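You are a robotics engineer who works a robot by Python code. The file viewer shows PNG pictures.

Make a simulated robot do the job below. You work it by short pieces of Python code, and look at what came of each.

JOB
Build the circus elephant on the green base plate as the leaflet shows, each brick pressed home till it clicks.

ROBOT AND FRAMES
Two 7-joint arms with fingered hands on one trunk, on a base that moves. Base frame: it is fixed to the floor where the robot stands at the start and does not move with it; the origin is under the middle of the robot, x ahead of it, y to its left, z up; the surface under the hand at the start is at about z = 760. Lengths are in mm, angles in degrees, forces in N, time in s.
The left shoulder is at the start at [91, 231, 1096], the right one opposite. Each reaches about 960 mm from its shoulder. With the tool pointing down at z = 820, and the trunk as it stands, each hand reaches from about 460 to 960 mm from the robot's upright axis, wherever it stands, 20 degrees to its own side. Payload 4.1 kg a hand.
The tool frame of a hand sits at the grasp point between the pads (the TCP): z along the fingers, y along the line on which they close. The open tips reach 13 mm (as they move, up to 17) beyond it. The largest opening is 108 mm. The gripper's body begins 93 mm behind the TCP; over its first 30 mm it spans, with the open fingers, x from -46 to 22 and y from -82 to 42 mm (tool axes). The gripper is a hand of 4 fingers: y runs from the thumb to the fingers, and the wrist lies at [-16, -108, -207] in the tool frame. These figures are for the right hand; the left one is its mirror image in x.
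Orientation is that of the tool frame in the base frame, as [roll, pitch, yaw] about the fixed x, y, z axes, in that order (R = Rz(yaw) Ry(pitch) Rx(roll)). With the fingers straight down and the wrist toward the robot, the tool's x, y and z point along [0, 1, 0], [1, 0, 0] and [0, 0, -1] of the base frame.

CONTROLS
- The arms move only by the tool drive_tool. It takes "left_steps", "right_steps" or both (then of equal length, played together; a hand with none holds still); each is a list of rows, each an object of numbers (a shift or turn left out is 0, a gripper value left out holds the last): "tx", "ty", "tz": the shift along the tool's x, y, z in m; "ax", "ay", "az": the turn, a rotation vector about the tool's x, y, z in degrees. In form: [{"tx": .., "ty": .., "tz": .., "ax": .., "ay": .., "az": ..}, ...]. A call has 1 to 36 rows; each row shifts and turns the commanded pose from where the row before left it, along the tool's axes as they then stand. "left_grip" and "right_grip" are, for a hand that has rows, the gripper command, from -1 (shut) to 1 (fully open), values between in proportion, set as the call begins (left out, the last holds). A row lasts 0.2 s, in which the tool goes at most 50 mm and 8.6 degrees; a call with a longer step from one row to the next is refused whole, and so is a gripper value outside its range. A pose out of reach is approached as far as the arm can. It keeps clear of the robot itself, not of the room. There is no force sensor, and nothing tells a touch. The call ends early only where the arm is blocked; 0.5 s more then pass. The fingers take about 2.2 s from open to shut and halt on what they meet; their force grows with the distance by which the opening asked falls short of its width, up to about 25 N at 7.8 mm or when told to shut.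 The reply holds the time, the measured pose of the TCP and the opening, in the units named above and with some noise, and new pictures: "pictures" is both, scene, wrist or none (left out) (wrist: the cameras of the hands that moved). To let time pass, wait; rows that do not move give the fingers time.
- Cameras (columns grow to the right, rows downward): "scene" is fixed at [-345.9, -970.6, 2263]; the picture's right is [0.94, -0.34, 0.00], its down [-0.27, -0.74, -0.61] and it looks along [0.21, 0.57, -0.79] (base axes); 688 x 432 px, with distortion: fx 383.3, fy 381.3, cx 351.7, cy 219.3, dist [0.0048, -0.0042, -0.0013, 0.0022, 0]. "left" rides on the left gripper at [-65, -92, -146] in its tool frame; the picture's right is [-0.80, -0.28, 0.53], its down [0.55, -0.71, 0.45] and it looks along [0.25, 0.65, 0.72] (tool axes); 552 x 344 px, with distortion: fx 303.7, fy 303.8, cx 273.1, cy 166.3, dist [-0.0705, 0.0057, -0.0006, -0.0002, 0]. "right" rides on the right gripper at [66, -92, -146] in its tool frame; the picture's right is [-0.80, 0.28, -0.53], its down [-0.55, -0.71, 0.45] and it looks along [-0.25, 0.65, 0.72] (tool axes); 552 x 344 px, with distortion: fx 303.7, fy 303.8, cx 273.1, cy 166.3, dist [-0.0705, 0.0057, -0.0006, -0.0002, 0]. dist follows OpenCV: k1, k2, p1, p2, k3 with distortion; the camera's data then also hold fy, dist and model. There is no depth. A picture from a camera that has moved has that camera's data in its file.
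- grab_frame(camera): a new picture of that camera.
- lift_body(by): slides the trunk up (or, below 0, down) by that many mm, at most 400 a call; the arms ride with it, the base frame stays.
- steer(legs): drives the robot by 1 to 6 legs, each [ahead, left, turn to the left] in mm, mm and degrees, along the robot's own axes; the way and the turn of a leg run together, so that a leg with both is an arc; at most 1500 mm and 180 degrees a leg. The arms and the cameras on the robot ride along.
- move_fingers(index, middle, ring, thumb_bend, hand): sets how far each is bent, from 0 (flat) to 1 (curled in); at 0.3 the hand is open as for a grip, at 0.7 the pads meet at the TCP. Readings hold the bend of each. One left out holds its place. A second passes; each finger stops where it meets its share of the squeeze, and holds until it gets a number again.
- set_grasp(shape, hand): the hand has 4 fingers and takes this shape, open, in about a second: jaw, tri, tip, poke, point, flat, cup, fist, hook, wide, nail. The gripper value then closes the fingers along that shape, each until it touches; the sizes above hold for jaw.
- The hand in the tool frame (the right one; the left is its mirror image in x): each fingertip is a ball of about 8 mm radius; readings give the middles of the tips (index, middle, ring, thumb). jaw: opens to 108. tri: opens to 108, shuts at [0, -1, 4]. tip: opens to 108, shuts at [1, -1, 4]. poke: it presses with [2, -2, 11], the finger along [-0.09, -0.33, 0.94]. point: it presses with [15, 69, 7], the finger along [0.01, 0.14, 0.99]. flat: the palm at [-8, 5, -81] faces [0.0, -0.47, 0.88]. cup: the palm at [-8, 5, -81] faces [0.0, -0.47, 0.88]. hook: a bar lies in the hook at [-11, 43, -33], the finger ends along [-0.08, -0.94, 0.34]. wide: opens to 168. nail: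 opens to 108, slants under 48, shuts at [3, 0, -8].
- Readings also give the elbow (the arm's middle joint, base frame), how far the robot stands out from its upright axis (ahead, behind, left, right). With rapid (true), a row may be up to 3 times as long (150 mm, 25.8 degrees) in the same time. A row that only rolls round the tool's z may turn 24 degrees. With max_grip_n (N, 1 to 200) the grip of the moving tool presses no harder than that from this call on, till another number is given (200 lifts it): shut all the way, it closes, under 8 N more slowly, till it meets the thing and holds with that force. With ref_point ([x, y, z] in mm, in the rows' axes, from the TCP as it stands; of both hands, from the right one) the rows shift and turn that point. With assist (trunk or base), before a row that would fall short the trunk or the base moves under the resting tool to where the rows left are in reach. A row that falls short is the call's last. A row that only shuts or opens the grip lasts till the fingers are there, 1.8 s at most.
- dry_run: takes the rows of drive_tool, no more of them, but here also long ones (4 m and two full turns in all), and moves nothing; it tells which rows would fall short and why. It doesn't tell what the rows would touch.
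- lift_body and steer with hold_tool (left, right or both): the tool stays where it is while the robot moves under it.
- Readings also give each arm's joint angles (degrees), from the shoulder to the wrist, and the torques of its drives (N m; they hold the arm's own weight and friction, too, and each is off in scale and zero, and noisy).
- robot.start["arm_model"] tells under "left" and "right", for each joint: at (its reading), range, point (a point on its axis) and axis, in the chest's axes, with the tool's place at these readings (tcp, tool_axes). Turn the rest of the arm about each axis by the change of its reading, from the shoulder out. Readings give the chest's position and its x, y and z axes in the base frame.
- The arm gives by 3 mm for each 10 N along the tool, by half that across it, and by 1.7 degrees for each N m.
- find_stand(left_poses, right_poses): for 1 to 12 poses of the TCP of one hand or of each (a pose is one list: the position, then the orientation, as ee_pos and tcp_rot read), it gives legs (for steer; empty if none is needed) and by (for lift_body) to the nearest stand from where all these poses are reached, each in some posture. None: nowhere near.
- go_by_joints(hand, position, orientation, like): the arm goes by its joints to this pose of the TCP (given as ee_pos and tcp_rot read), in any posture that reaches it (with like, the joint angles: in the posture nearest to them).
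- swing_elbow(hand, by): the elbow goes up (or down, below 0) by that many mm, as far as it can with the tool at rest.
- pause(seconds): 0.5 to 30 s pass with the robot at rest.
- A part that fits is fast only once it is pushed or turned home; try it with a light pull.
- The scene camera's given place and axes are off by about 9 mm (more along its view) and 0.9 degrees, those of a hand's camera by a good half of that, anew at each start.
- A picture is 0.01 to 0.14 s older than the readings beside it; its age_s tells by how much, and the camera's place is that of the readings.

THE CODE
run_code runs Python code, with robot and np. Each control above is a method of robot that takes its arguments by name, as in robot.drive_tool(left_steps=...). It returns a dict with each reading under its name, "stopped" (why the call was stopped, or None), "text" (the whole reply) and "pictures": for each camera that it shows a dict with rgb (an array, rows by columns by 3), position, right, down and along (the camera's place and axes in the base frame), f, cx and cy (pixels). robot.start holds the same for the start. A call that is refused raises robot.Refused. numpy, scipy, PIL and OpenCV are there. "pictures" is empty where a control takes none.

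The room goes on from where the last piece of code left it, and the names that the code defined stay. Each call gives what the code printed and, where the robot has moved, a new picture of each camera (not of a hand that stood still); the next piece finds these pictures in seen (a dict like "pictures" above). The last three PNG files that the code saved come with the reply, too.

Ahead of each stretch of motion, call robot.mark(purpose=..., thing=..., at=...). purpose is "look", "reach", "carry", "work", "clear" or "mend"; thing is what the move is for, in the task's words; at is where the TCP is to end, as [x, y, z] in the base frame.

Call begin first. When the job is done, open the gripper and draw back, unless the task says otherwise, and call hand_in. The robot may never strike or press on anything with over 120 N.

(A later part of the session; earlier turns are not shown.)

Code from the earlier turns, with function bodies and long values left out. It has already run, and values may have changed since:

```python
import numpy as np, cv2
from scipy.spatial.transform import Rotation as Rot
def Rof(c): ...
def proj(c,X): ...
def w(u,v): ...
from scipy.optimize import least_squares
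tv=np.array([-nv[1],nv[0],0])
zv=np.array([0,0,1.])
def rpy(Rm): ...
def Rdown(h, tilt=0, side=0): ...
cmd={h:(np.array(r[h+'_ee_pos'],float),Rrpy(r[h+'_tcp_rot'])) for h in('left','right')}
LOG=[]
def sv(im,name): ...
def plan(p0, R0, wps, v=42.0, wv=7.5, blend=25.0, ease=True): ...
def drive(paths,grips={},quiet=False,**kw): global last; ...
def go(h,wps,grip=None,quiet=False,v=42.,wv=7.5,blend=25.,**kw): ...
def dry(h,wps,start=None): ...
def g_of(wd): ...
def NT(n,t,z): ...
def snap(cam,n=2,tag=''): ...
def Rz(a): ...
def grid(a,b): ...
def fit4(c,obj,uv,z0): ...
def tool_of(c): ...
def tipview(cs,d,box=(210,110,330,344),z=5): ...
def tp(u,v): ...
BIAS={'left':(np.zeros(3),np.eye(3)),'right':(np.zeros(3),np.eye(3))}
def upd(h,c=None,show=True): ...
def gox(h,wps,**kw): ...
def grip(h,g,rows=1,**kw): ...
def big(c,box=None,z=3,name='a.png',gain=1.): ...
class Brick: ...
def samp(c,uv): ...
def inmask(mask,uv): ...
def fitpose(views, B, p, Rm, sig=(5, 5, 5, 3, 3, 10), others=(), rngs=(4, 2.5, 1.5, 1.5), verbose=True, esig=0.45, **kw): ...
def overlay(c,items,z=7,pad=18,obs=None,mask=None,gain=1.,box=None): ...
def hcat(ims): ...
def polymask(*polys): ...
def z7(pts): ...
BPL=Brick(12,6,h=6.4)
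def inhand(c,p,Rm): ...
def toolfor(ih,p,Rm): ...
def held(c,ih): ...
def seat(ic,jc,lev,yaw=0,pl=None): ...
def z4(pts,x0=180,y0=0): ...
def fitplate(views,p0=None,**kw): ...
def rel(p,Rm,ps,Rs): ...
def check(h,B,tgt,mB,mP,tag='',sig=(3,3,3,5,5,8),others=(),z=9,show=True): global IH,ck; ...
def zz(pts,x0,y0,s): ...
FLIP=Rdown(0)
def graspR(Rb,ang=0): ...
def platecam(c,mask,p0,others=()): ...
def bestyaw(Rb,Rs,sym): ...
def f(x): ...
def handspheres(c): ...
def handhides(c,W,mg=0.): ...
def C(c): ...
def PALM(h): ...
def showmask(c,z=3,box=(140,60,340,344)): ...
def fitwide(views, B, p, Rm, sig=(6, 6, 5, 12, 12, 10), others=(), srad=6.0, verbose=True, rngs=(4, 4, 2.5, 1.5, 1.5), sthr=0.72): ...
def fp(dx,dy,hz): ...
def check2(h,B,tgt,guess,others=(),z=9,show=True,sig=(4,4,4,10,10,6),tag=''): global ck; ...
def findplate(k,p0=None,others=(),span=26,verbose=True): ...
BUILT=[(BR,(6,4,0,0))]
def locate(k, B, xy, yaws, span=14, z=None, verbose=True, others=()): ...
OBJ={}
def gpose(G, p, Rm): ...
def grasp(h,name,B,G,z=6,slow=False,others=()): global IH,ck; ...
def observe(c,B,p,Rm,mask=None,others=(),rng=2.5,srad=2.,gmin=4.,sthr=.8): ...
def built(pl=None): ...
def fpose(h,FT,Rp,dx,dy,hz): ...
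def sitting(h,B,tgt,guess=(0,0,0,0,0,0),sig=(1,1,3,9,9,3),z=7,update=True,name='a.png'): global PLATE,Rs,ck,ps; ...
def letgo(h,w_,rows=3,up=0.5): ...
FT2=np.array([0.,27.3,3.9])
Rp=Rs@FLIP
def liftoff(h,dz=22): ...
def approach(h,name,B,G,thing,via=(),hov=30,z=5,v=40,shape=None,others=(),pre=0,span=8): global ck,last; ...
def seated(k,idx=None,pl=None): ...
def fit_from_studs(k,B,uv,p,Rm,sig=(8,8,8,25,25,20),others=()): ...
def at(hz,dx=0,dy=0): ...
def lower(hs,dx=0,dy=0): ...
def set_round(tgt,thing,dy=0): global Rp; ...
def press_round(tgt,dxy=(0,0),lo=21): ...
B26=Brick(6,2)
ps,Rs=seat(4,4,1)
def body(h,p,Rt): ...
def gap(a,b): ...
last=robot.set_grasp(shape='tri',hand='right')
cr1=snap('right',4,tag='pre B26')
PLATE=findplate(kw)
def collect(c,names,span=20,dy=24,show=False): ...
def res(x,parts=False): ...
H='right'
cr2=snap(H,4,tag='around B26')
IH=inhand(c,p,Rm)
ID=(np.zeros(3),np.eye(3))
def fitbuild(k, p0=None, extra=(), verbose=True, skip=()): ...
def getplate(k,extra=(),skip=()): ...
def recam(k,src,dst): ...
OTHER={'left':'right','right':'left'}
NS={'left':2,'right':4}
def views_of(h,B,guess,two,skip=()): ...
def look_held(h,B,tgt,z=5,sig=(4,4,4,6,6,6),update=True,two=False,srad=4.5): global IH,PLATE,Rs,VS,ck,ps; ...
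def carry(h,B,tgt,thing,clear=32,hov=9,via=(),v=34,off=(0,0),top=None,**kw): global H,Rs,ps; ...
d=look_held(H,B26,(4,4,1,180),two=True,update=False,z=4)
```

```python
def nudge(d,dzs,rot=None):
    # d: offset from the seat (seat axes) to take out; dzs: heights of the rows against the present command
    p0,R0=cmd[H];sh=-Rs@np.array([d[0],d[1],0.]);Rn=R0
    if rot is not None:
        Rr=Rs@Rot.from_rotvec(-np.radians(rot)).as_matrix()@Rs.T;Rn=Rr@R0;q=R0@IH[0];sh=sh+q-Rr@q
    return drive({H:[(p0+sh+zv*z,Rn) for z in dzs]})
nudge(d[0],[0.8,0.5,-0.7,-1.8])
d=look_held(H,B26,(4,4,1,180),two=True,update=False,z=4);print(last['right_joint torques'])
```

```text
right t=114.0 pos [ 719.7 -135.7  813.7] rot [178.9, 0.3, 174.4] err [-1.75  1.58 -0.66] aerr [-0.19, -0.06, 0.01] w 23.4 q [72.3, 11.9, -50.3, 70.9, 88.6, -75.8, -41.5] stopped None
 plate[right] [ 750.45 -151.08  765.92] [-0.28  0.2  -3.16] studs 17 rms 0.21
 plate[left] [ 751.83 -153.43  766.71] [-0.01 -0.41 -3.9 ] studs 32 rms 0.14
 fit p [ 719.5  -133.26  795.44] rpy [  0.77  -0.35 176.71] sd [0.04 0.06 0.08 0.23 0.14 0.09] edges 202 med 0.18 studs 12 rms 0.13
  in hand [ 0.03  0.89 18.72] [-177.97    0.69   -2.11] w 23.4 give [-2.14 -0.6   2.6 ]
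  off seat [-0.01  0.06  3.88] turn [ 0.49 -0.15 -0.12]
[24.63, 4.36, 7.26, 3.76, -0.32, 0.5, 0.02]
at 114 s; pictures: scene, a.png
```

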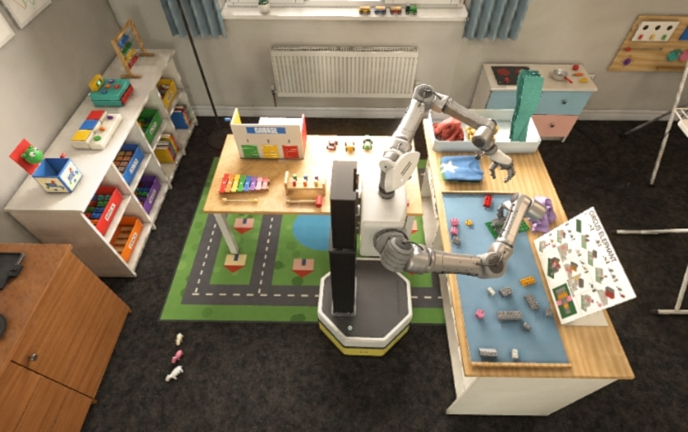

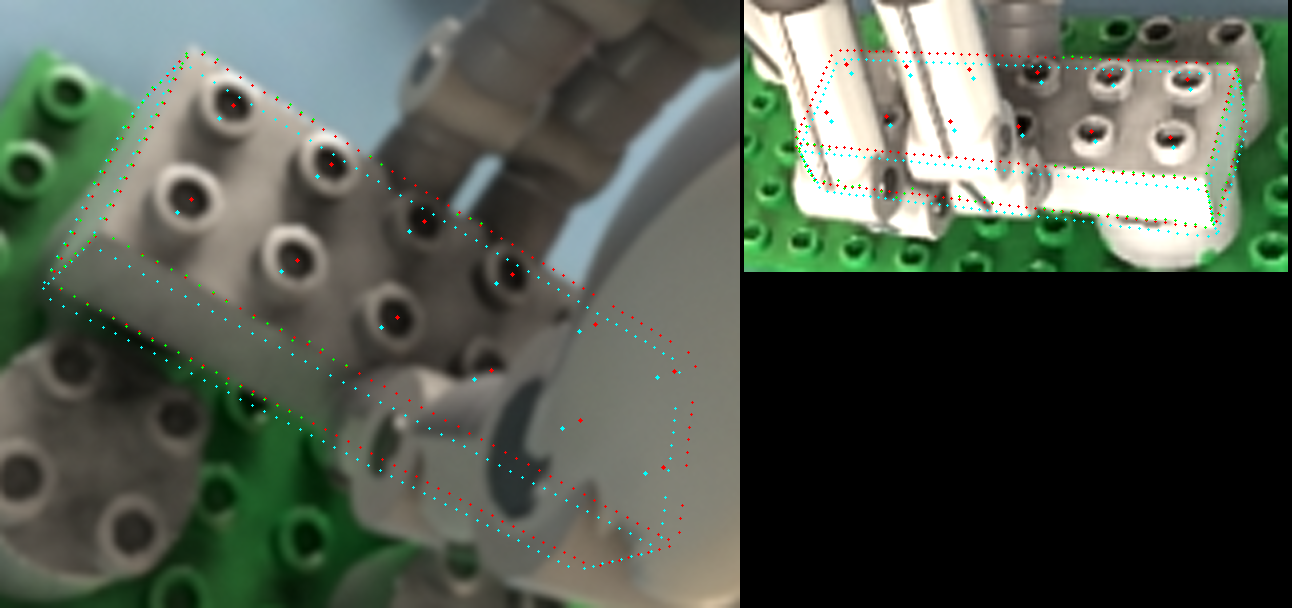

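```python
robot.mark(purpose='work',thing='press grey 2x6 brick (body, first) home',at=toolfor(IH,ps,Rs)[0].tolist())
nudge((0,0),[-1.5,-3,-4])
d=look_held(H,B26,(4,4,1,180),two=True,update=False,z=3);print(last['right_joint torques'],last['right_fingertips'])
```

```text
right t=114.9 pos [ 719.2 -136.2  812.2] rot [178.8, 0.4, 174.4] err [-2.25  1.08  1.84] aerr [-0.1, -0.17, 0.02] w 24.1 q [72.1, 11.8, -50.3, 70.7, 88.5, -75.6, -41.8] stopped None
 plate[right] [ 750.96 -150.56  766.08] [-0.18  0.26 -3.19] studs 17 rms 0.19
 plate[left] [ 751.83 -153.42  766.61] [-0.05 -0.41 -3.91] studs 30 rms 0.15
 fit p [ 720.02 -132.84  795.32] rpy [  1.08  -0.49 176.62] sd [0.04 0.07 0.08 0.23 0.14 0.09] edges 205 med 0.19 studs 12 rms 0.13
  in hand [ 0.09  0.46 17.42] [-177.56    0.94   -2.07] w 24.1 give [-1.56  0.25  5.18]
  off seat [0.02 0.13 3.55] turn [ 0.9  -0.23 -0.19]
[21.53, 3.5, 5.02, 2.36, -0.41, 0.1, -0.07] [[9.9, 18.0, 3.7], [-9.1, 19.0, 4.4], [-26.1, -4.6, -71.1], [-1.0, -17.1, 3.2]]
at 115 s; pictures: scene, a.png
```

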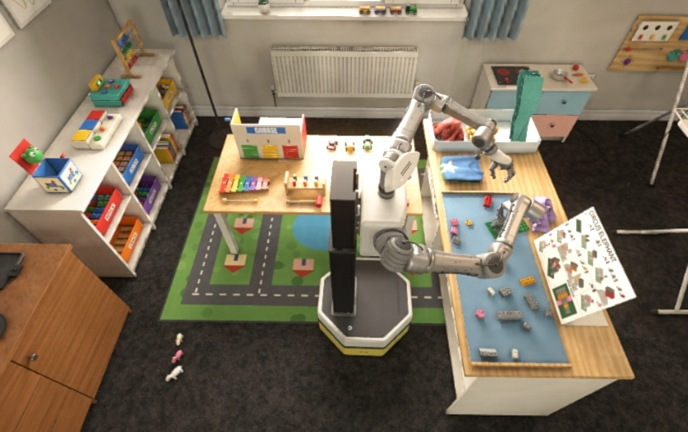

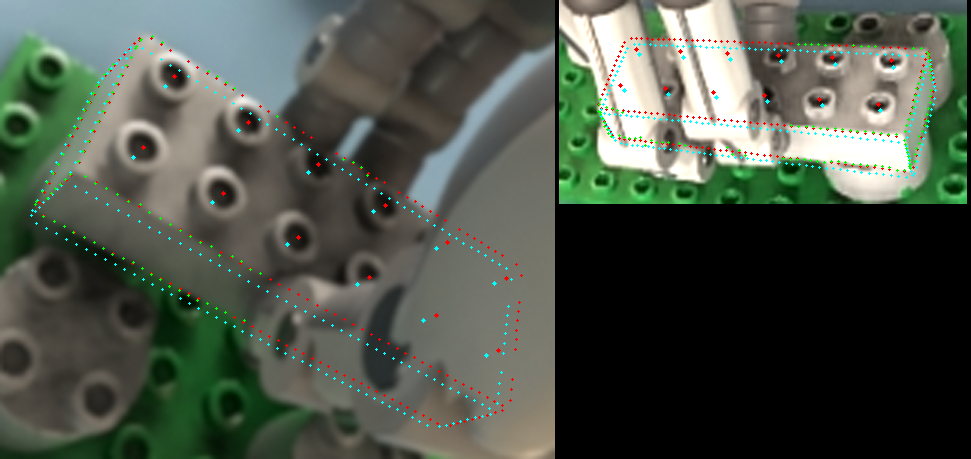

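```python
def sitting(h,B,tgt,guess=(0,0,0,0,0,0),sig=(1,1,3,9,9,3),z=4,update=True,two=False,name='a.png',srad=4.5):
    global ck,PLATE,ps,Rs,VS
    c,vs,pl=views_of(h,B,lambda c:seat(*tgt),two,skip=(tgt,));VS=vs;ck=vs[0][0];b=BIAS[h];upd(h,c,False);give=BIAS[h][0]-b[0]
    if not update: BIAS[h]=b
    p,Rm=seat(*tgt,pl=pl);oth=[(b_,*seat(*t,pl=pl)) for b_,t in BUILT if t!=tgt]
    ph,Rh=fitwide(vs,B,p+Rm@np.array(guess[:3],float),Rm@Rot.from_rotvec(np.radians(guess[3:])).as_matrix(),sig=sig,others=oth,srad=srad);ob=fitpose.obs
    d=rel(ph,Rh,p,Rm);pt,Rt=tool_of(c);ft=np.array(last[h+'_fingertips'])
    print('  tips on seat',[t for t,f in zip(((ft@Rt.T+pt-p)@Rm).round(1).tolist(),ft) if f[2]>-30],'give',give,'tq',last[h+'_joint torques'][:4])
    if update: PLATE=pl;ps,Rs=seat(*tgt)
    if name: sv(hcat([overlay(k,[(B,ph,Rh),(B,p,Rm)],z=z,obs=o,gain=1.1,pad=12) for (k,_),o in zip(vs,ob)]),name)
    return d
def letgo(h,w_,rows=3,up=0.5):
    p0,R0=cmd[h];drive({h:[(p0+zv*up*min(1,(i+1)/2),R0) for i in range(rows)]},{h:g_of(w_)},quiet=True)
def hoverpress(h,ang,dx=0,dy=0,hz=41,FT=None,v=16,rise=None):
    global Rp,FTp
    FTp=FT2 if FT is None else np.array(FT,float);Rp=Rs@Rz(ang)@FLIP;p0,R0=cmd[h];hv=fpose(h,FTp,Rp,dx,dy,hz)
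    go(h,[(np.r_[p0[:2],hv[0][2]+(1 if rise is None else rise)],R0),hv],v=v,blend=6)
def press(h,dx,dy,zs): return drive({h:[fpose(h,FTp,Rp,dx,dy,z) for z in zs]})
letgo(H,40,up=4)
hoverpress(H,-90,FT=(0,28,4.1))
d=sitting(H,B26,(4,4,1,180),(0,0,3.6,0,0,0),two=True,z=3)
```

```text
right t=117.5 pos [ 717.8 -164.3  839. ] rot [-180.0, -0.1, 176.3] err [-1.02  0.17 -0.85] aerr [0.36, 0.19, -0.06] w 41.2 q [74.5, 14.9, -49.6, 71.5, 92.2, -79.2, -43.1] stopped None
 plate[right] [ 751.45 -152.59  766.31] [-0.48  0.11 -3.19] studs 22 rms 0.20
 plate[left] [ 751.78 -153.31  766.75] [ 0.1  -0.38 -3.9 ] studs 34 rms 0.12
 fit p [ 720.55 -134.83  795.15] rpy [  1.51  -0.39 176.49] sd [0.03 0.06 0.05 0.21 0.09 0.07] edges 282 med 0.19 studs 14 rms 0.13
  off seat [-0.1   0.23  3.3 ] turn [ 1.02 -0.28 -0.32]
  tips on seat [[10.2, 1.7, 43.0], [-8.6, 1.6, 43.6], [-1.1, 56.8, 43.2]] give [-0.76 -1.73  1.74] tq [27.86, 5.31, 8.69, 3.3]
at 117 s; pictures: scene, right, a.png
```

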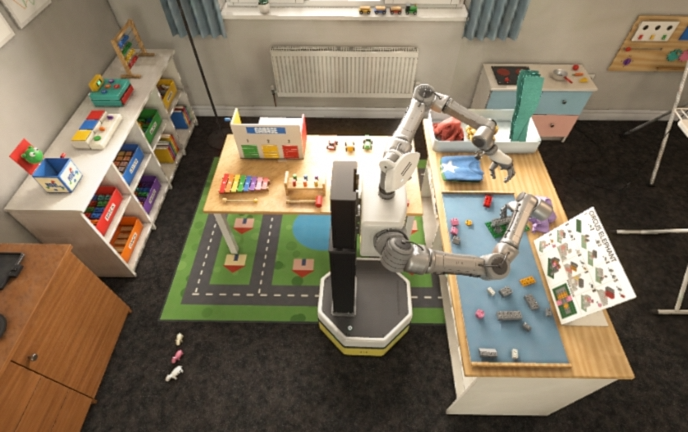

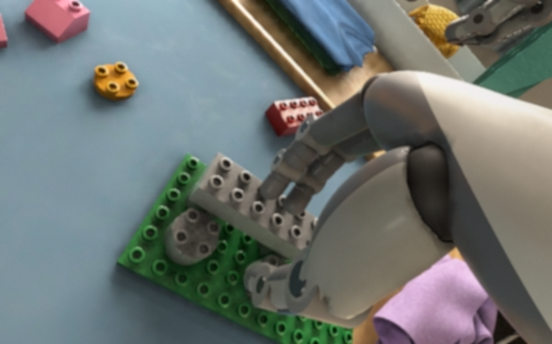

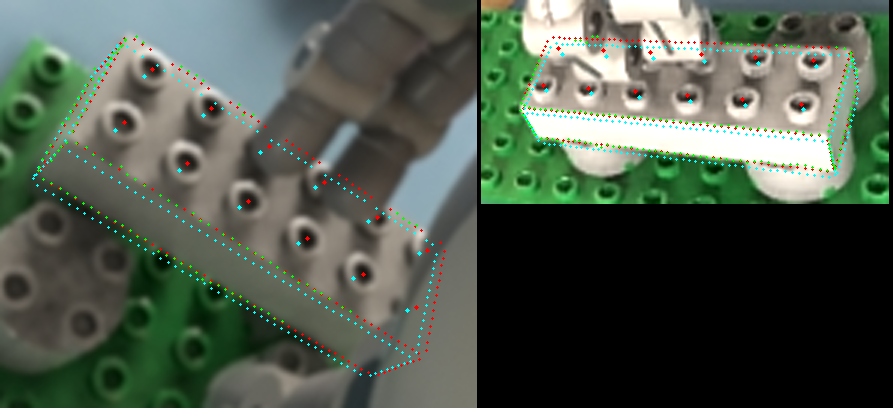

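```python
press(H,0,0,[38,34,31,28,25,22,22])
d=sitting(H,B26,(4,4,1,180),(0,0,1.5,0,0,0),two=True,z=3,update=False);print(last['right_fingertips'])
```

```text
right t=119.3 pos [ 719.3 -163.2  825.7] rot [179.6, 0.0, 176.7] err [-0.31  0.78  6.59] aerr [1.06, -0.07, 0.16] w 40.5 q [73.8, 14.0, -49.8, 69.8, 91.8, -78.6, -45.2] stopped None
 plate[right] [ 751.22 -151.04  766.03] [-0.61  0.35 -3.29] studs 21 rms 0.16
 plate[left] [ 751.53 -152.51  766.08] [ 0.08 -0.25 -3.78] studs 35 rms 0.13
 fit p [ 720.41 -133.1   792.68] rpy [  2.24  -1.03 176.55] sd [0.04 0.06 0.06 0.22 0.1  0.07] edges 281 med 0.16 studs 12 rms 0.24
  off seat [-0.05  0.14  1.03] turn [ 1.63 -0.68 -0.15]
  tips on seat [[8.4, 1.1, 30.5], [-11.0, 1.0, 31.3], [-3.4, 55.7, 29.8]] give [1.3  2.11 7.47] tq [17.09, 3.97, 1.56, 1.68]
[[9.6, 26.5, 3.5], [-9.9, 26.6, 2.9], [-26.7, -7.4, -60.2], [-2.2, -28.1, 3.2]]
at 119 s; pictures: scene, right, a.png
```

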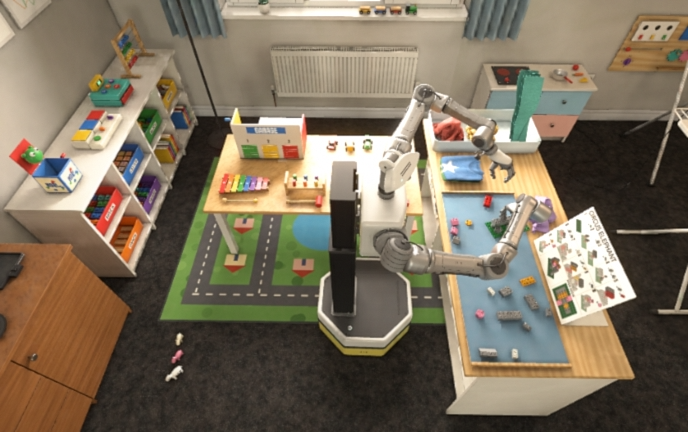

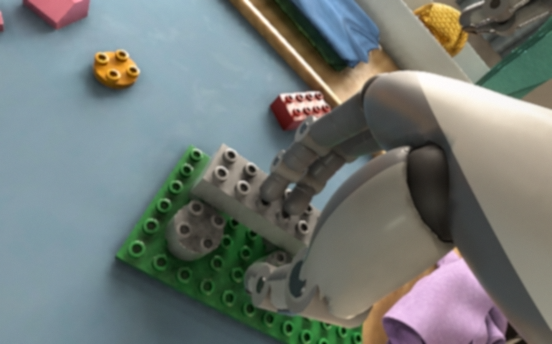

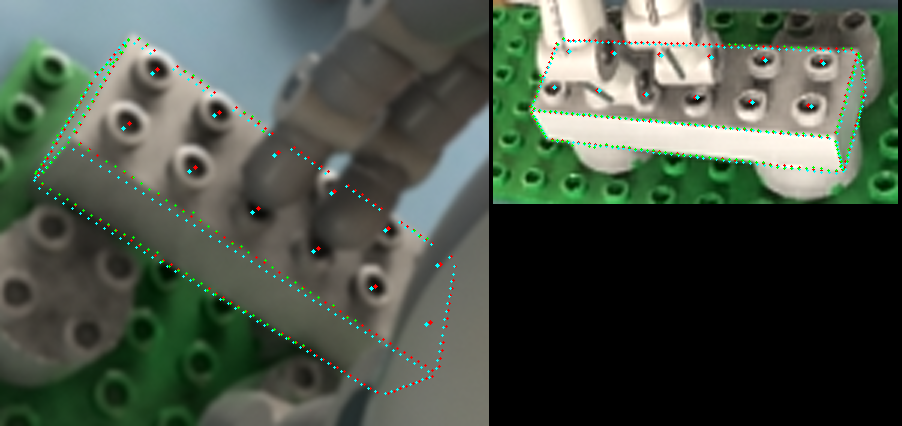

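```python
press(H,0,0,[20,18,17,17])
d=sitting(H,B26,(4,4,1,180),(0,0,.5,0,0,0),two=True,z=3,update=False);print(last['right_fingertips'])
```

```text
right t=120.2 pos [ 719.2 -163.4  825.2] rot [179.3, 0.3, 176.8] err [-0.4   0.62 11.09] aerr [1.34, -0.38, 0.27] w 40.2 q [73.5, 14.0, -49.6, 69.8, 91.8, -78.4, -45.5] stopped None
 plate[right] [ 751.52 -151.17  765.72] [-0.58  0.34 -3.24] studs 21 rms 0.17
 plate[left] [ 750.87 -153.61  768.2 ] [-0.15 -0.23 -3.88] studs 36 rms 0.09
 fit p [ 720.66 -133.32  791.72] rpy [  1.5   -0.27 176.57] sd [0.04 0.06 0.06 0.22 0.1  0.07] edges 271 med 0.16 studs 12 rms 0.20
  off seat [-0.02  0.18  0.37] turn [ 0.92  0.07 -0.19]
  tips on seat [[8.9, 1.5, 29.5], [-9.5, 0.3, 30.5], [-3.3, 56.0, 29.2]] give [ 1.43  1.57 11.63] tq [12.98, 1.06, -1.04, 0.45]
[[9.9, 26.4, 4.1], [-8.5, 27.6, 3.4], [-26.7, -7.4, -60.2], [-2.2, -28.1, 3.2]]
at 120 s; pictures: scene, a.png
```

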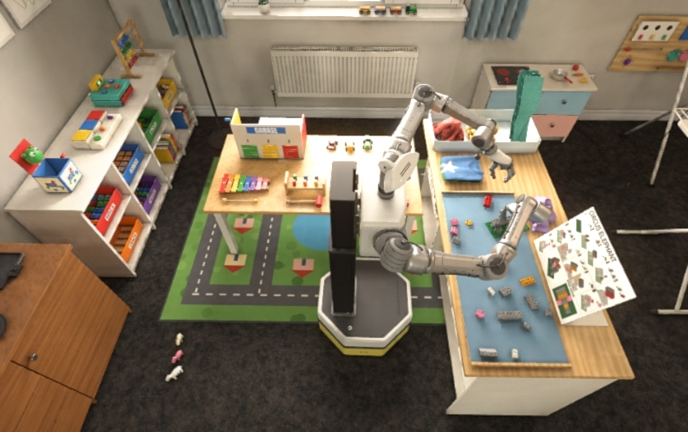

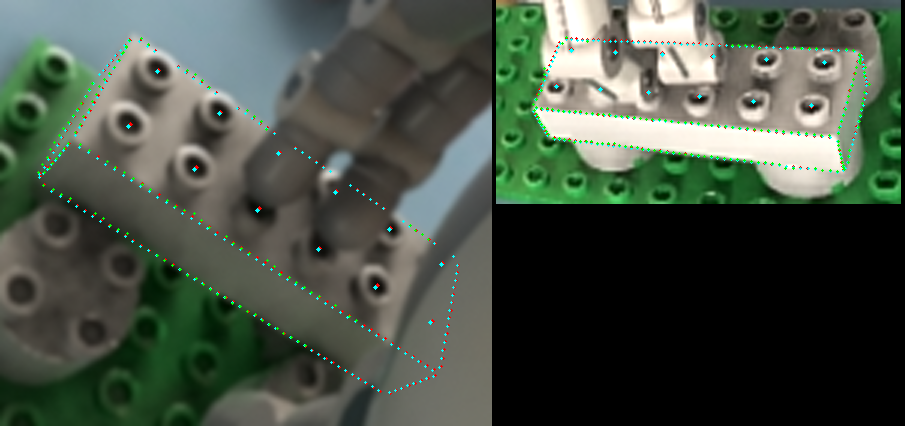

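```python
def seated(k,idx=None,pl=None,extra=()):
    LS=list(BUILT)+list(extra)
    if pl is None: pl=getplate(k,extra=[(B,*seat(*t)) for B,t in extra])
    for i,(B,t) in enumerate(LS):
        if idx is not None and i not in idx and i-len(LS) not in idx: continue
        oth=[(b_,*seat(*t2,pl=pl)) for j,(b_,t2) in enumerate(LS) if j!=i];p0,R0=seat(*t,pl=pl)
        p,Rm=fitpose([(k,None)],B,p0,R0,sig=(.03,.03,3,2,2,.1),others=oth,verbose=False,rngs=(3,2,1.5))
        ns=len(fitpose.obs[0][1][0]);ne=0 if fitpose.obs[0][0] is None else len(fitpose.obs[0][0][0])
        if ns or ne>15: print('   brick',t,'dz %.2f +- %.2f'%((R0.T@(p-p0))[2],fitpose.sd[2]),'tilt',np.degrees(Rot.from_matrix(R0.T@Rm).as_rotvec())[:2],'studs',ns,'edges',ne)
for x in (LOG[-3],LOG[-1]):
    k=C(x);k['also']=[C(LOG[-2])];seated(k,extra=[(B26,(4,4,1,180))])
```

```text
plate[left] [ 751.53 -152.51  766.08] [ 0.08 -0.25 -3.78] studs 35 rms 0.13
   brick (6, 4, 0, 0) dz 0.71 +- 0.27 tilt [-1.96  0.92] studs 0 edges 26
   brick (2, 4, 0, 0) dz 0.91 +- 0.22 tilt [-1.76 -0.57] studs 0 edges 43
   brick (2, 2, 0, 0) dz 0.24 +- 0.21 tilt [-0.93 -0.09] studs 2 edges 34
   brick (4, 4, 1, 180) dz 0.93 +- 0.12 tilt [ 1.85 -0.95] studs 5 edges 158
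 plate[left] [ 750.87 -153.61  768.2 ] [-0.15 -0.23 -3.88] studs 36 rms 0.09
   brick (6, 4, 0, 0) dz 0.68 +- 0.27 tilt [-0.61  0.77] studs 0 edges 25
   brick (2, 4, 0, 0) dz 0.74 +- 0.23 tilt [-2.3  -1.43] studs 0 edges 43
   brick (2, 2, 0, 0) dz 0.16 +- 0.20 tilt [-1.02 -0.21] studs 2 edges 36
   brick (4, 4, 1, 180) dz 0.36 +- 0.11 tilt [0.92 0.06] studs 5 edges 159
at 120 s; pictures: none, as the robot has not moved
```

```python
press(H,0,0,[15.5,14,14])
d=sitting(H,B26,(4,4,1,180),(0,0,.3,0,0,0),two=True,z=3,update=False,name=None)
k=C(LOG[-1]);k['also']=[C(LOG[-2])];seated(k,[-1],extra=[(B26,(4,4,1,180))])
```

```text
right t=121.3 pos [ 719.2 -164.6  825.2] rot [178.9, 0.4, 176.7] err [-0.39 -0.56 14.09] aerr [1.74, -0.51, 0.17] w 41.2 q [73.3, 14.1, -49.4, 69.9, 91.9, -78.3, -45.7] stopped None
 plate[right] [ 749.96 -151.31  767.11] [-0.5   0.36 -3.17] studs 21 rms 0.23
 plate[left] [ 750.75 -153.58  768.33] [-0.19 -0.28 -3.87] studs 35 rms 0.10
 fit p [ 719.07 -133.49  792.95] rpy [  0.68  -0.35 176.66] sd [0.04 0.06 0.06 0.22 0.1  0.07] edges 275 med 0.15 studs 12 rms 0.20
  off seat [-0.01  0.13  0.18] turn [ 0.18  0.01 -0.17]
  tips on seat [[7.9, 1.6, 29.0], [-9.4, 1.4, 30.0], [-3.1, 57.1, 28.5]] give [-0.31  0.3  15.45] tq [10.27, 0.02, -3.19, 0.89]
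 plate[left] [ 750.75 -153.58  768.33] [-0.19 -0.28 -3.87] studs 35 rms 0.10
   brick (4, 4, 1, 180) dz 0.33 +- 0.11 tilt [ 0.19 -0.05] studs 5 edges 158
at 121 s; pictures: scene
```

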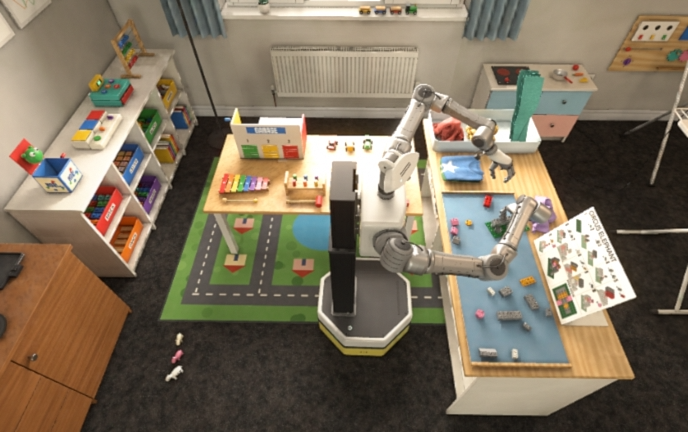

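```python
BUILT.append((B26,(4,4,1,180)))
def approach(h,name,B,G,thing,via=(),hov=30,z=4,v=40,shape=None,others=(),pre=0,span=8,also=None):
    global ck,last,H
    H=h;pg,Rg=gpose(G,*OBJ[name]);robot.mark(purpose='reach',thing=thing,at=pg.tolist())
    b,Bb=BIAS[h];p0,R0=cmd[h];pa=[]
    if pre: pa=[(p0+zv*pre*f,R0) for f in(.4,1.)];p0=pa[-1][0]
    pa+=plan(p0,R0,[(np.array(p)-b,Bb.T@Rm) for p,Rm in list(via)+[(pg+zv*hov,Rg)]],v=v,blend=20)
    paths={h:pa}
    if also: paths.update(also)
    if pre:   # fingers open only once they are off the brick
        drive({k_:v_[:2] for k_,v_ in paths.items()},quiet=True) if False else None
    drive(paths,{h:None if shape or G.get('late') else g_of(G['open'])})
    if shape: last=robot.set_grasp(shape=shape,hand=h)
    c=snap(h,NS[h],tag='pre '+name);upd(h,c,False);k=C(c);ck=k
    p0,R0=OBJ[name];y0=rpy(R0)[2]
    OBJ[name]=locate(k,B,p0,y0+np.arange(-8,8.1,2),span=span,others=others)
    dd=OBJ[name][0]-p0;print('  moved from guess',dd,round(rpy(OBJ[name][1])[2]-y0,1))
    sv(overlay(k,[(B,*OBJ[name])],z=z,obs=fitpose.obs[0],pad=20),'a.png');return np.linalg.norm(dd[:2])
def grasp(h,name,B,G,z=4,slow=False,others=()):
    global IH,ck
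    pg,Rg=gpose(G,*OBJ[name]);b,Bb=BIAS[h]
    pa=plan(*cmd[h],[(pg+zv*17-b,Bb.T@Rg),(pg+zv*3-b,Bb.T@Rg)],v=5 if slow else 11,blend=4)+[(pg-b,Bb.T@Rg)]
    drive({h:pa},{h:g_of(G['open'])})
    grip(h,g_of(G['close']),max_grip_n=G['force'])
    c=snap(h,NS[h],tag='held '+name);upd(h,c,False);BIAS[h]=((BIAS[h][0]+b)/2,BIAS[h][1]);k=C(c);ck=k
    p,Rm=fitwide([(k,None)],B,*OBJ[name],sig=(4,4,1.2,4,4,8),srad=4,others=others);IH=inhand(c,p,Rm)
    print('  in hand',IH[0],rpy(IH[1]),'brick moved',p-OBJ[name][0],np.degrees(Rot.from_matrix(Rm@OBJ[name][1].T).as_rotvec()))
    sv(overlay(k,[(B,p,Rm)],z=z,obs=fitpose.obs[0],gain=1.2),'b.png')
GL=dict(ang=0,pt=(0,-1.5,11.5),at=(0,1,3.8),open=108,close=78,force=10,late=True)
p0,R0=cmd[H];pg,Rg=gpose(GL,*OBJ['A26'])
via=[(p0+zv*60-tv*40,R0@Rz(10)),(NT(680,-150,875),Rdown(30))]
t=dry(H,via+[(pg+zv*35,Rg),(pg,Rg)])
if 'every row' in t:
    robot.mark(purpose='clear',thing='grey 2x6 brick (body, first)',at=(p0+zv*30).tolist())
    drive({H:[(p0+zv*z,R0) for z in(8,18,30)]},quiet=True)
    e=approach('right','A26',B26,dict(GL,late=False),'grey 2x6 brick (body, second)',via=via,hov=35)
```

```text
6 every row is in reach
right t=126.1 pos [ 492.2 -561.   816.7] rot [-179.9, 0.5, 73.4] err [-1.96  0.67 -0.47] aerr [0.01, 0.31, 0.09] w 103.4 q [28.6, 67.4, -32.4, 130.2, 43.2, -77.7, 54.8] stopped None
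 coarse 0.55 494.2945746523871 -559.9156499337953 -16.6273002678584
 fit p [ 493.54 -559.1   767.36] rpy [  0.06  -0.18 -16.79] sd [0.09 0.11 0.21 0.14 0.14 0.07] edges 186 med 0.14 studs 12 rms 0.11
  moved from guess [-1.26 -0.19  1.56] -0.2
at 126 s; pictures: scene, right, a.png
```

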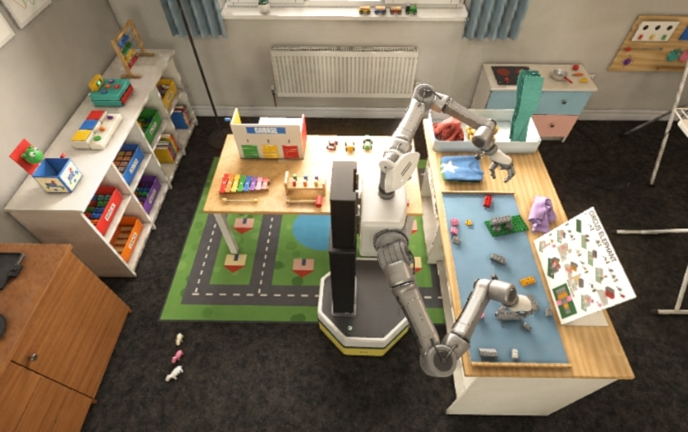

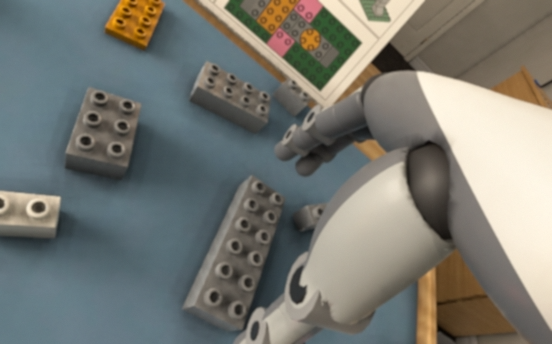

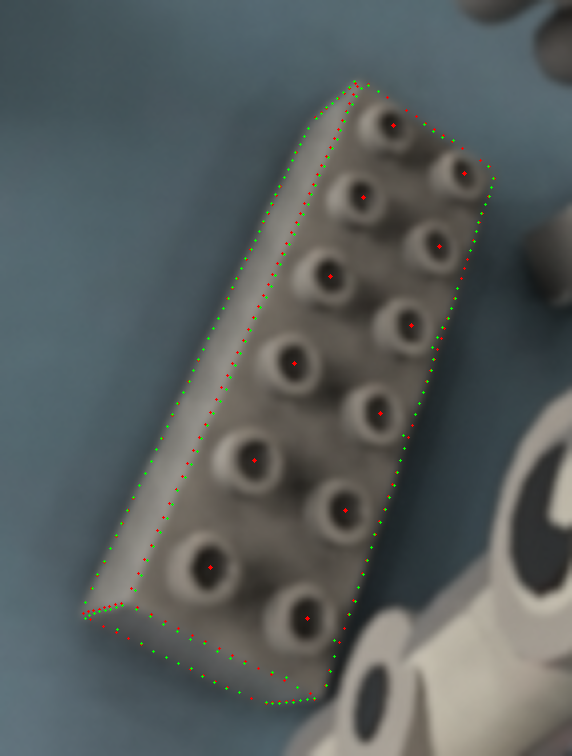

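```python
cpreA=LOG[-1];print(last['right_fingertips'])
grasp('right','A26',B26,GL,z=3)
print((np.array(last['right_fingertips'])-IH[0])@IH[1])
```

```text
[[10.1, 61.5, 4.5], [-9.7, 61.3, 3.2], [-26.7, -7.4, -60.2], [-7.5, -60.7, 2.0]]
right t=127.4 pos [ 493.5 -561.7  782.3] rot [179.9, -0.1, 73.1] err [-0.62 -0.33 -0.42] aerr [-0.07, 0.25, 0.12] w 103.4 q [25.2, 65.2, -33.8, 128.2, 38.6, -74.4, 54.6] stopped None
 grip right 128.5 w 84.3 [[10.8, 49.7, 4.3], [-10.0, 51.0, 3.6], [-26.7, -7.4, -60.2], [-5.8, -52.1, 2.1]] None
 fit p [ 493.99 -561.36  764.48] rpy [  0.53  -1.26 -13.01] sd [0.18 0.17 0.28 0.19 0.29 0.12] edges 129 med 0.24 studs 9 rms 0.15
  in hand [-1.15  1.77 16.88] [-179.59    1.01   86.18] brick moved [ 0.46 -2.25 -2.88] [ 0.18 -1.16  3.79]
[[ 48.83   8.82  11.65]
 [ 48.76 -12.02  12.5 ]
 [ -9.49 -24.32  77.42]
 [-53.78  -0.94  15.73]]
at 129 s; pictures: scene, right, b.png
```

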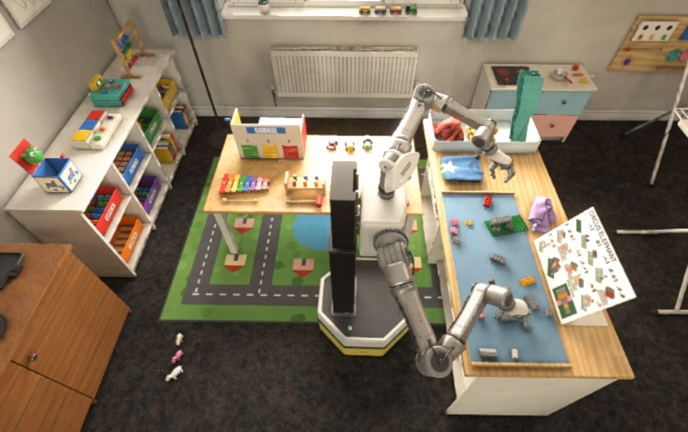

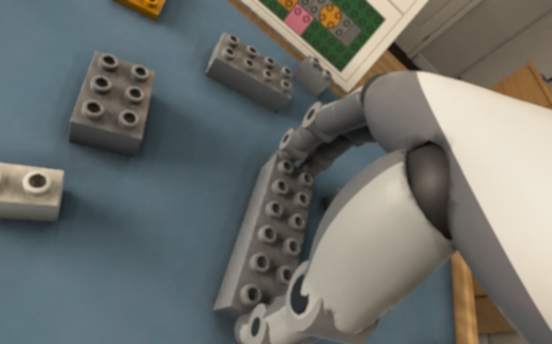

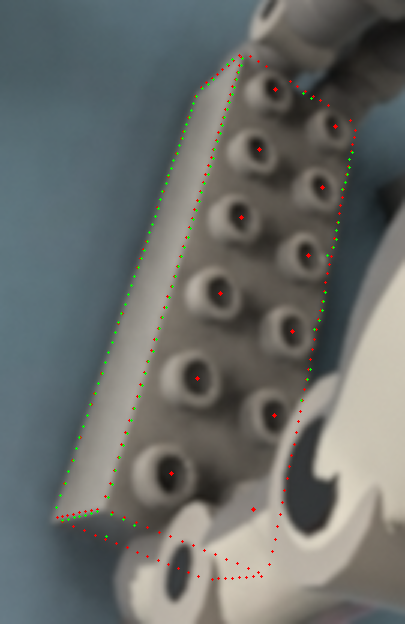

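```python
d=carry('right',B26,(4,2,1,0),'grey 2x6 brick (body, second)',clear=55,hov=13,top=22,off=(0,-4),two=True,z=3)
print((np.array(last['right_fingertips'])-IH[0])@IH[1])
```

```text
right t=132.8 pos [ 716.2 -169.2  822.5] rot [-178.8, 0.8, 83.1] err [-2.78  1.12 -0.23] aerr [0.1, 0.23, 0.31] w 84.3 q [66.7, 13.3, -61.0, 94.4, 32.6, -91.3, 67.6] stopped None
 plate[right] [ 749.61 -148.2   767.46] [ 0.16  0.11 -5.95] studs 34 rms 0.13
 plate[left] [ 749.33 -147.73  767.11] [ 0.04  0.   -6.45] studs 18 rms 0.11
 fit p [ 718.19 -170.34  805.68] rpy [-0.33  1.04 -2.74] sd [0.08 0.09 0.13 0.17 0.13 0.08] edges 271 med 0.25 studs 19 rms 0.23
  in hand [-0.86  1.96 16.38] [-179.65    0.1    85.91] w 84.3 give [-0.51 -0.12  0.06]
  off seat [ 2.97 -9.18 12.64] turn [-0.52  0.92  3.21]
[[ 48.46   8.29  11.94]
 [ 48.39 -10.95  12.06]
 [ -7.52 -26.02  86.83]
 [-52.37  -1.32  13.48]]
at 133 s; pictures: scene, right, a.png
```

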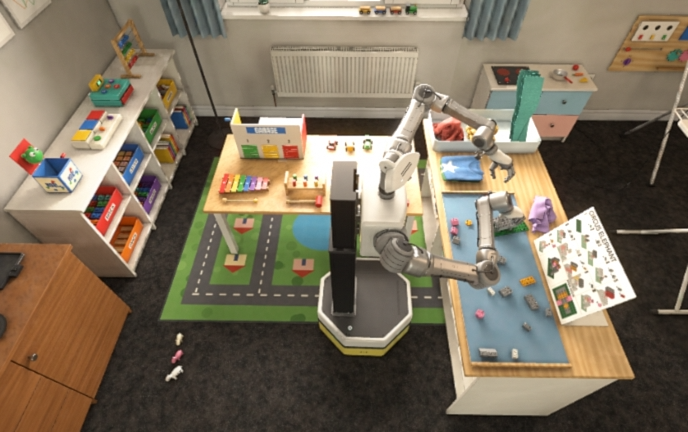

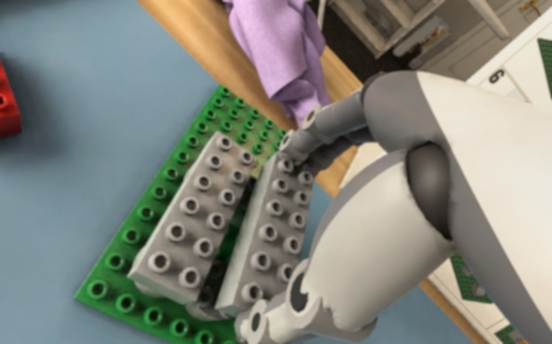

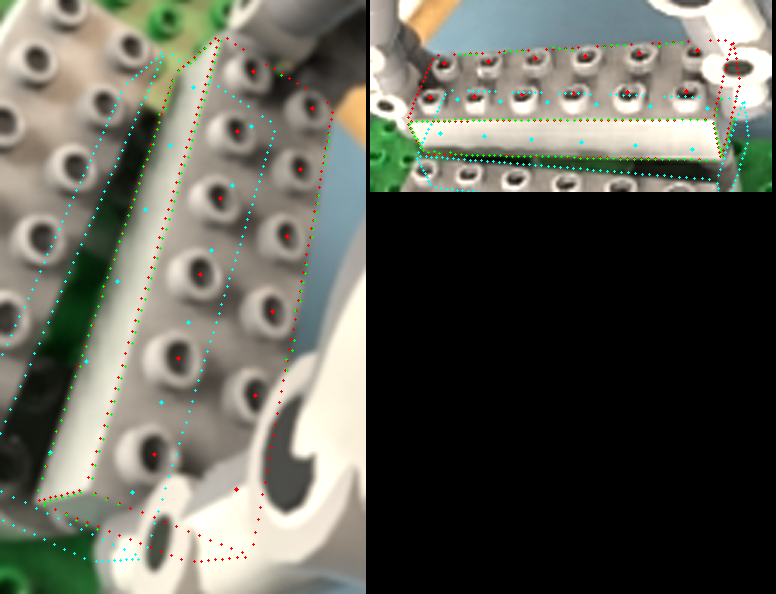

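```python
drive({H:plan(*cmd[H],[at(7.5,0,-1.5)],v=4,wv=2)})
d=look_held(H,B26,(4,2,1,0),two=True,z=3)
```

```text
right t=134.1 pos [ 715.1 -161.   816.1] rot [-179.7, 0.2, 79.7] err [-1.49  1.37 -1.5 ] aerr [0.16, 0.21, 0.13] w 85.7 q [66.0, 11.9, -61.6, 94.3, 30.0, -92.7, 71.4] stopped None
 plate[right] [ 749.37 -148.05  766.14] [ 0.18  0.06 -6.02] studs 36 rms 0.13
 plate[left] [ 749.35 -147.46  766.87] [-0.08 -0.22 -6.7 ] studs 44 rms 0.11
 fit p [ 715.04 -161.89  799.7 ] rpy [-0.15  0.41 -6.29] sd [0.09 0.13 0.14 0.24 0.16 0.09] edges 140 med 0.26 studs 17 rms 0.12
  in hand [-0.45  1.29 15.44] [-179.93   -0.18   86.21] w 85.7 give [-0.38 -0.05 -1.81]
  off seat [-0.73 -1.25  7.97] turn [-0.33  0.35 -0.27]
at 134 s; pictures: scene, right, a.png
```

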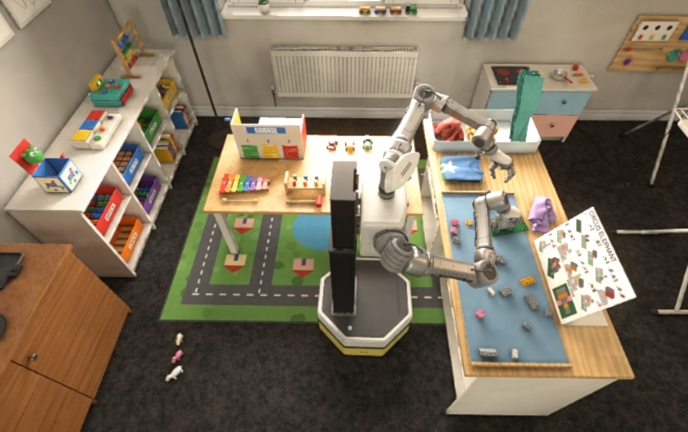

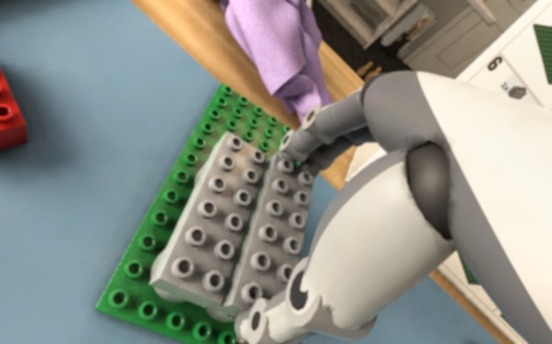

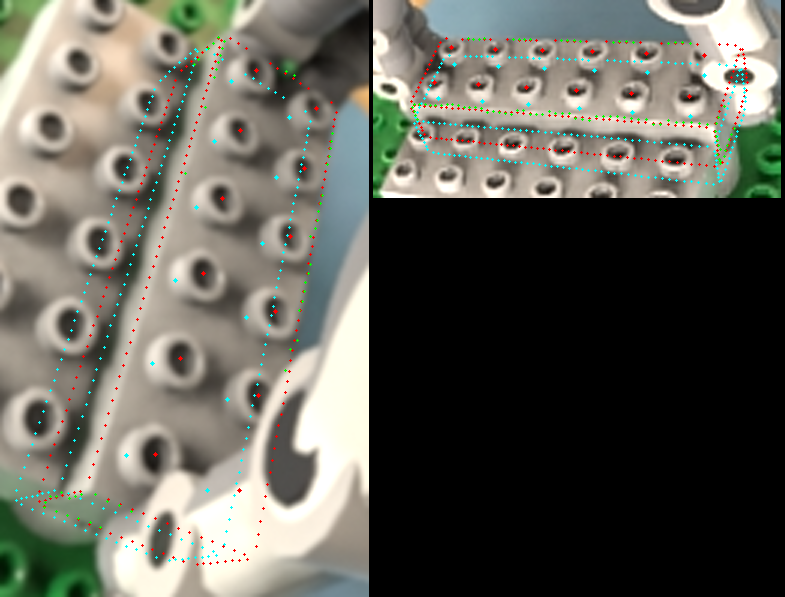

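```python
lower([6.5,5.2,4,2.8,2.0],0,-0.2)
d=look_held(H,B26,(4,2,1,0),two=True,update=False,z=3)
```

```text
right t=135.6 pos [ 716.5 -161.2  810.9] rot [179.7, 0.3, 79.9] err [-0.82  0.25 -0.71] aerr [-0.34, 0.03, 0.07] w 83.7 q [65.5, 11.8, -62.1, 94.0, 29.0, -91.9, 71.5] stopped None
 plate[right] [ 749.9  -146.75  767.49] [ 0.11  0.02 -6.02] studs 36 rms 0.13
 plate[left] [ 749.42 -147.43  766.62] [-0.1  -0.16 -6.73] studs 44 rms 0.10
 fit p [ 717.01 -160.46  797.16] rpy [ 0.41 -0.06 -6.25] sd [0.09 0.12 0.14 0.23 0.16 0.09] edges 146 med 0.26 studs 18 rms 0.12
  in hand [-0.2   1.25 14.76] [-179.29   -0.35   86.16] w 83.7 give [1.07 0.3  2.76]
  off seat [ 0.72 -1.03  4.09] turn [ 0.31 -0.08 -0.23]
at 136 s; pictures: scene, right, a.png
```

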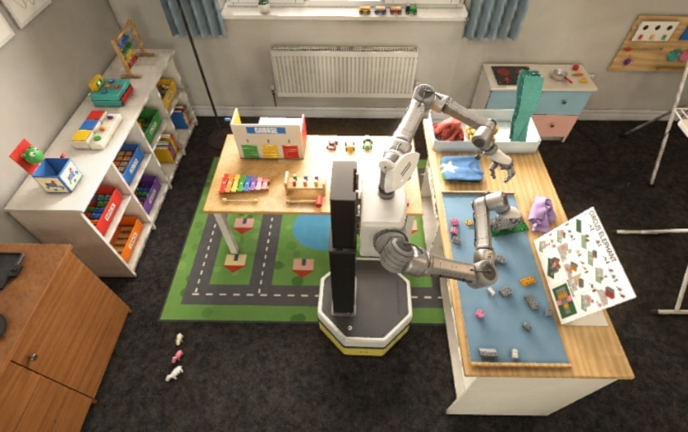

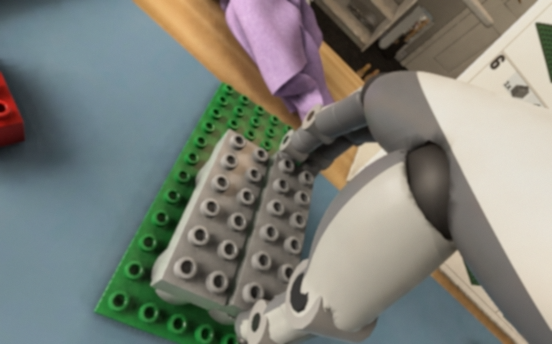

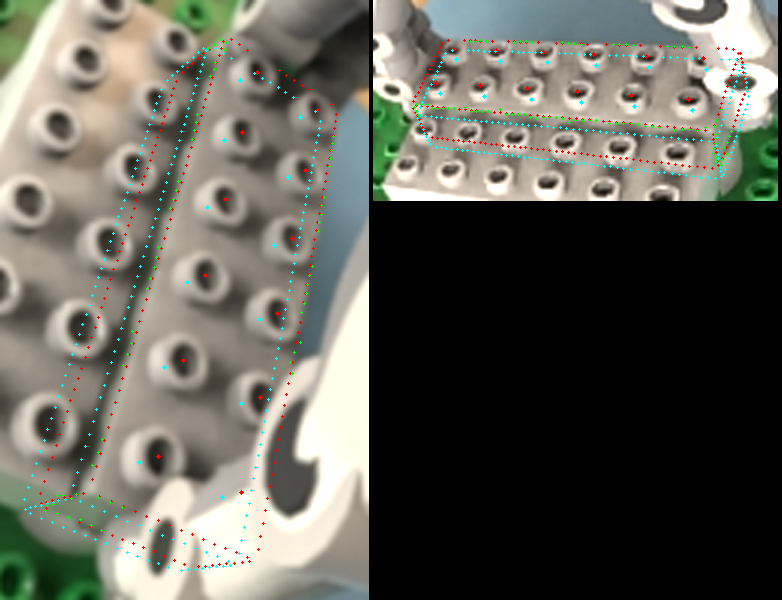

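```python
nudge(d[0],[1.0,0.8,-0.5,-1.5])
d=look_held(H,B26,(4,2,1,0),two=True,update=False,z=3)
```

```text
right t=136.9 pos [ 714.1 -159.9  810.6] rot [179.7, 0.3, 80.0] err [-2.61  0.45  0.48] aerr [-0.34, 0.03, 0.17] w 84.5 q [65.4, 11.7, -62.2, 94.1, 28.9, -92.1, 71.6] stopped None
 plate[right] [ 749.75 -147.15  767.71] [ 0.17  0.18 -6.17] studs 36 rms 0.12
 plate[left] [ 749.33 -147.56  766.8 ] [-0.06 -0.2  -6.81] studs 44 rms 0.11
 fit p [ 716.39 -159.75  796.6 ] rpy [-0.61  0.1  -6.12] sd [0.09 0.12 0.14 0.24 0.15 0.08] edges 163 med 0.13 studs 17 rms 0.12
  in hand [-0.59  1.6  14.79] [179.69  -0.37  86.11] w 84.5 give [0.83 0.36 3.72]
  off seat [ 0.1  -0.03  3.25] turn [-0.78 -0.08  0.06]
at 137 s; pictures: scene, a.png
```

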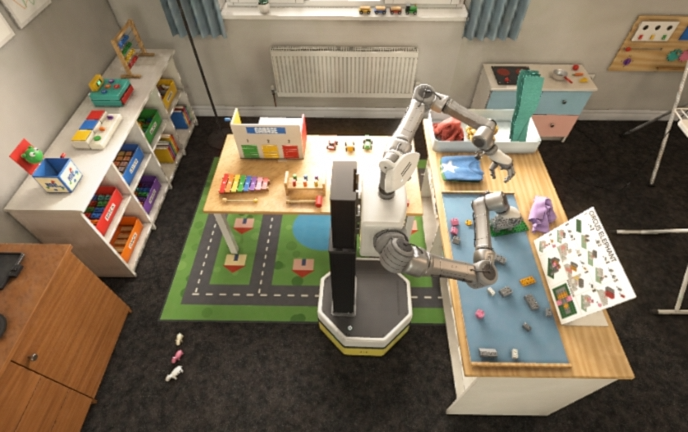

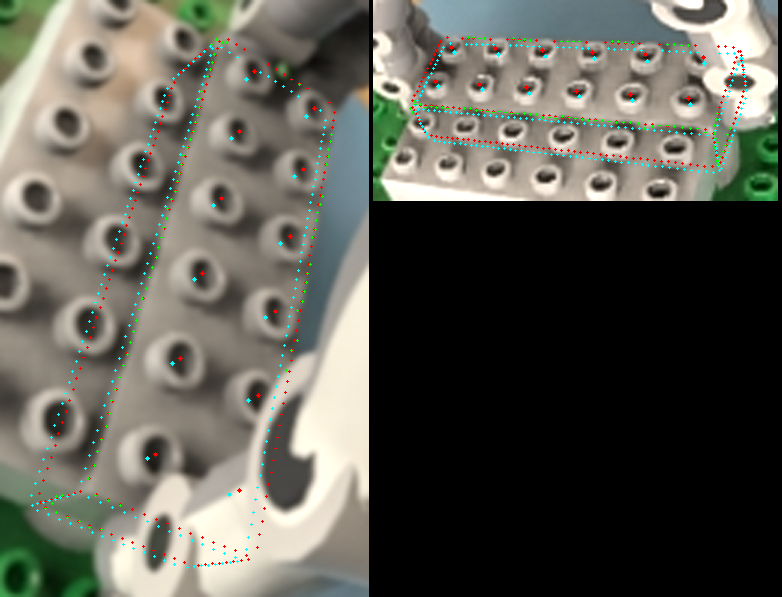

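```python
robot.mark(purpose='work',thing='press grey 2x6 brick (body, second) home',at=(ps+zv*33).tolist())
letgo(H,102,up=2)
def hoverpress(h,ang,dx=0,dy=0,hz=41,FT=None,v=16,w_=None,rows=0):
    global Rp,FTp
    FTp=FT2 if FT is None else np.array(FT,float);Rp=Rs@Rz(ang)@FLIP;p0,R0=cmd[h];hv=fpose(h,FTp,Rp,dx,dy,hz);up_=(np.r_[p0[:2],hv[0][2]+2],R0)
    if w_ is None: return go(h,[up_,hv],v=v,blend=6)
    drive({h:plan(p0,R0,[up_],v=v,ease=False)},quiet=True)
    drive({h:plan(*up_,[hv],v=max(np.linalg.norm(hv[0]-up_[0])/max(rows-1,1),1),wv=6)},{h:g_of(w_)})
hoverpress(H,0,FT=(0,23.5,4.1),w_=31,rows=7)
d=sitting(H,B26,(4,2,1,0),(0,0,3.3,0,0,0),two=True,z=3);print(last['right_fingertips'])
```

```text
right t=140.8 pos [ 693.4 -158.9  837.9] rot [179.8, -0.2, 83.8] err [-1.82  0.67 -1.4 ] aerr [0.1, -0.12, 0.17] w 31.1 q [65.8, 14.2, -60.4, 100.8, 31.7, -94.4, 70.0] stopped None
 plate[right] [ 748.91 -147.    767.02] [ 0.15  0.02 -6.15] studs 40 rms 0.13
 plate[left] [ 749.31 -147.62  766.66] [-0.1  -0.22 -6.82] studs 45 rms 0.12
 fit p [ 715.56 -159.74  795.64] rpy [-0.6  -0.02 -6.08] sd [0.07 0.12 0.13 0.32 0.13 0.09] edges 191 med 0.20 studs 12 rms 0.17
  off seat [ 0.2  -0.17  3.05] turn [-0.75 -0.04  0.07]
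  tips on seat [[-0.5, 7.8, 41.7], [-0.9, -9.7, 41.5], [-46.3, -1.3, 41.6]] give [ 0.02 -0.02  0.93] tq [23.99, 2.38, 9.25, 3.23]
[[9.0, 22.3, 3.6], [-8.5, 21.9, 3.8], [-27.2, -8.2, -59.8], [-0.1, -23.5, 3.5]]
at 141 s; pictures: scene, right, a.png
```

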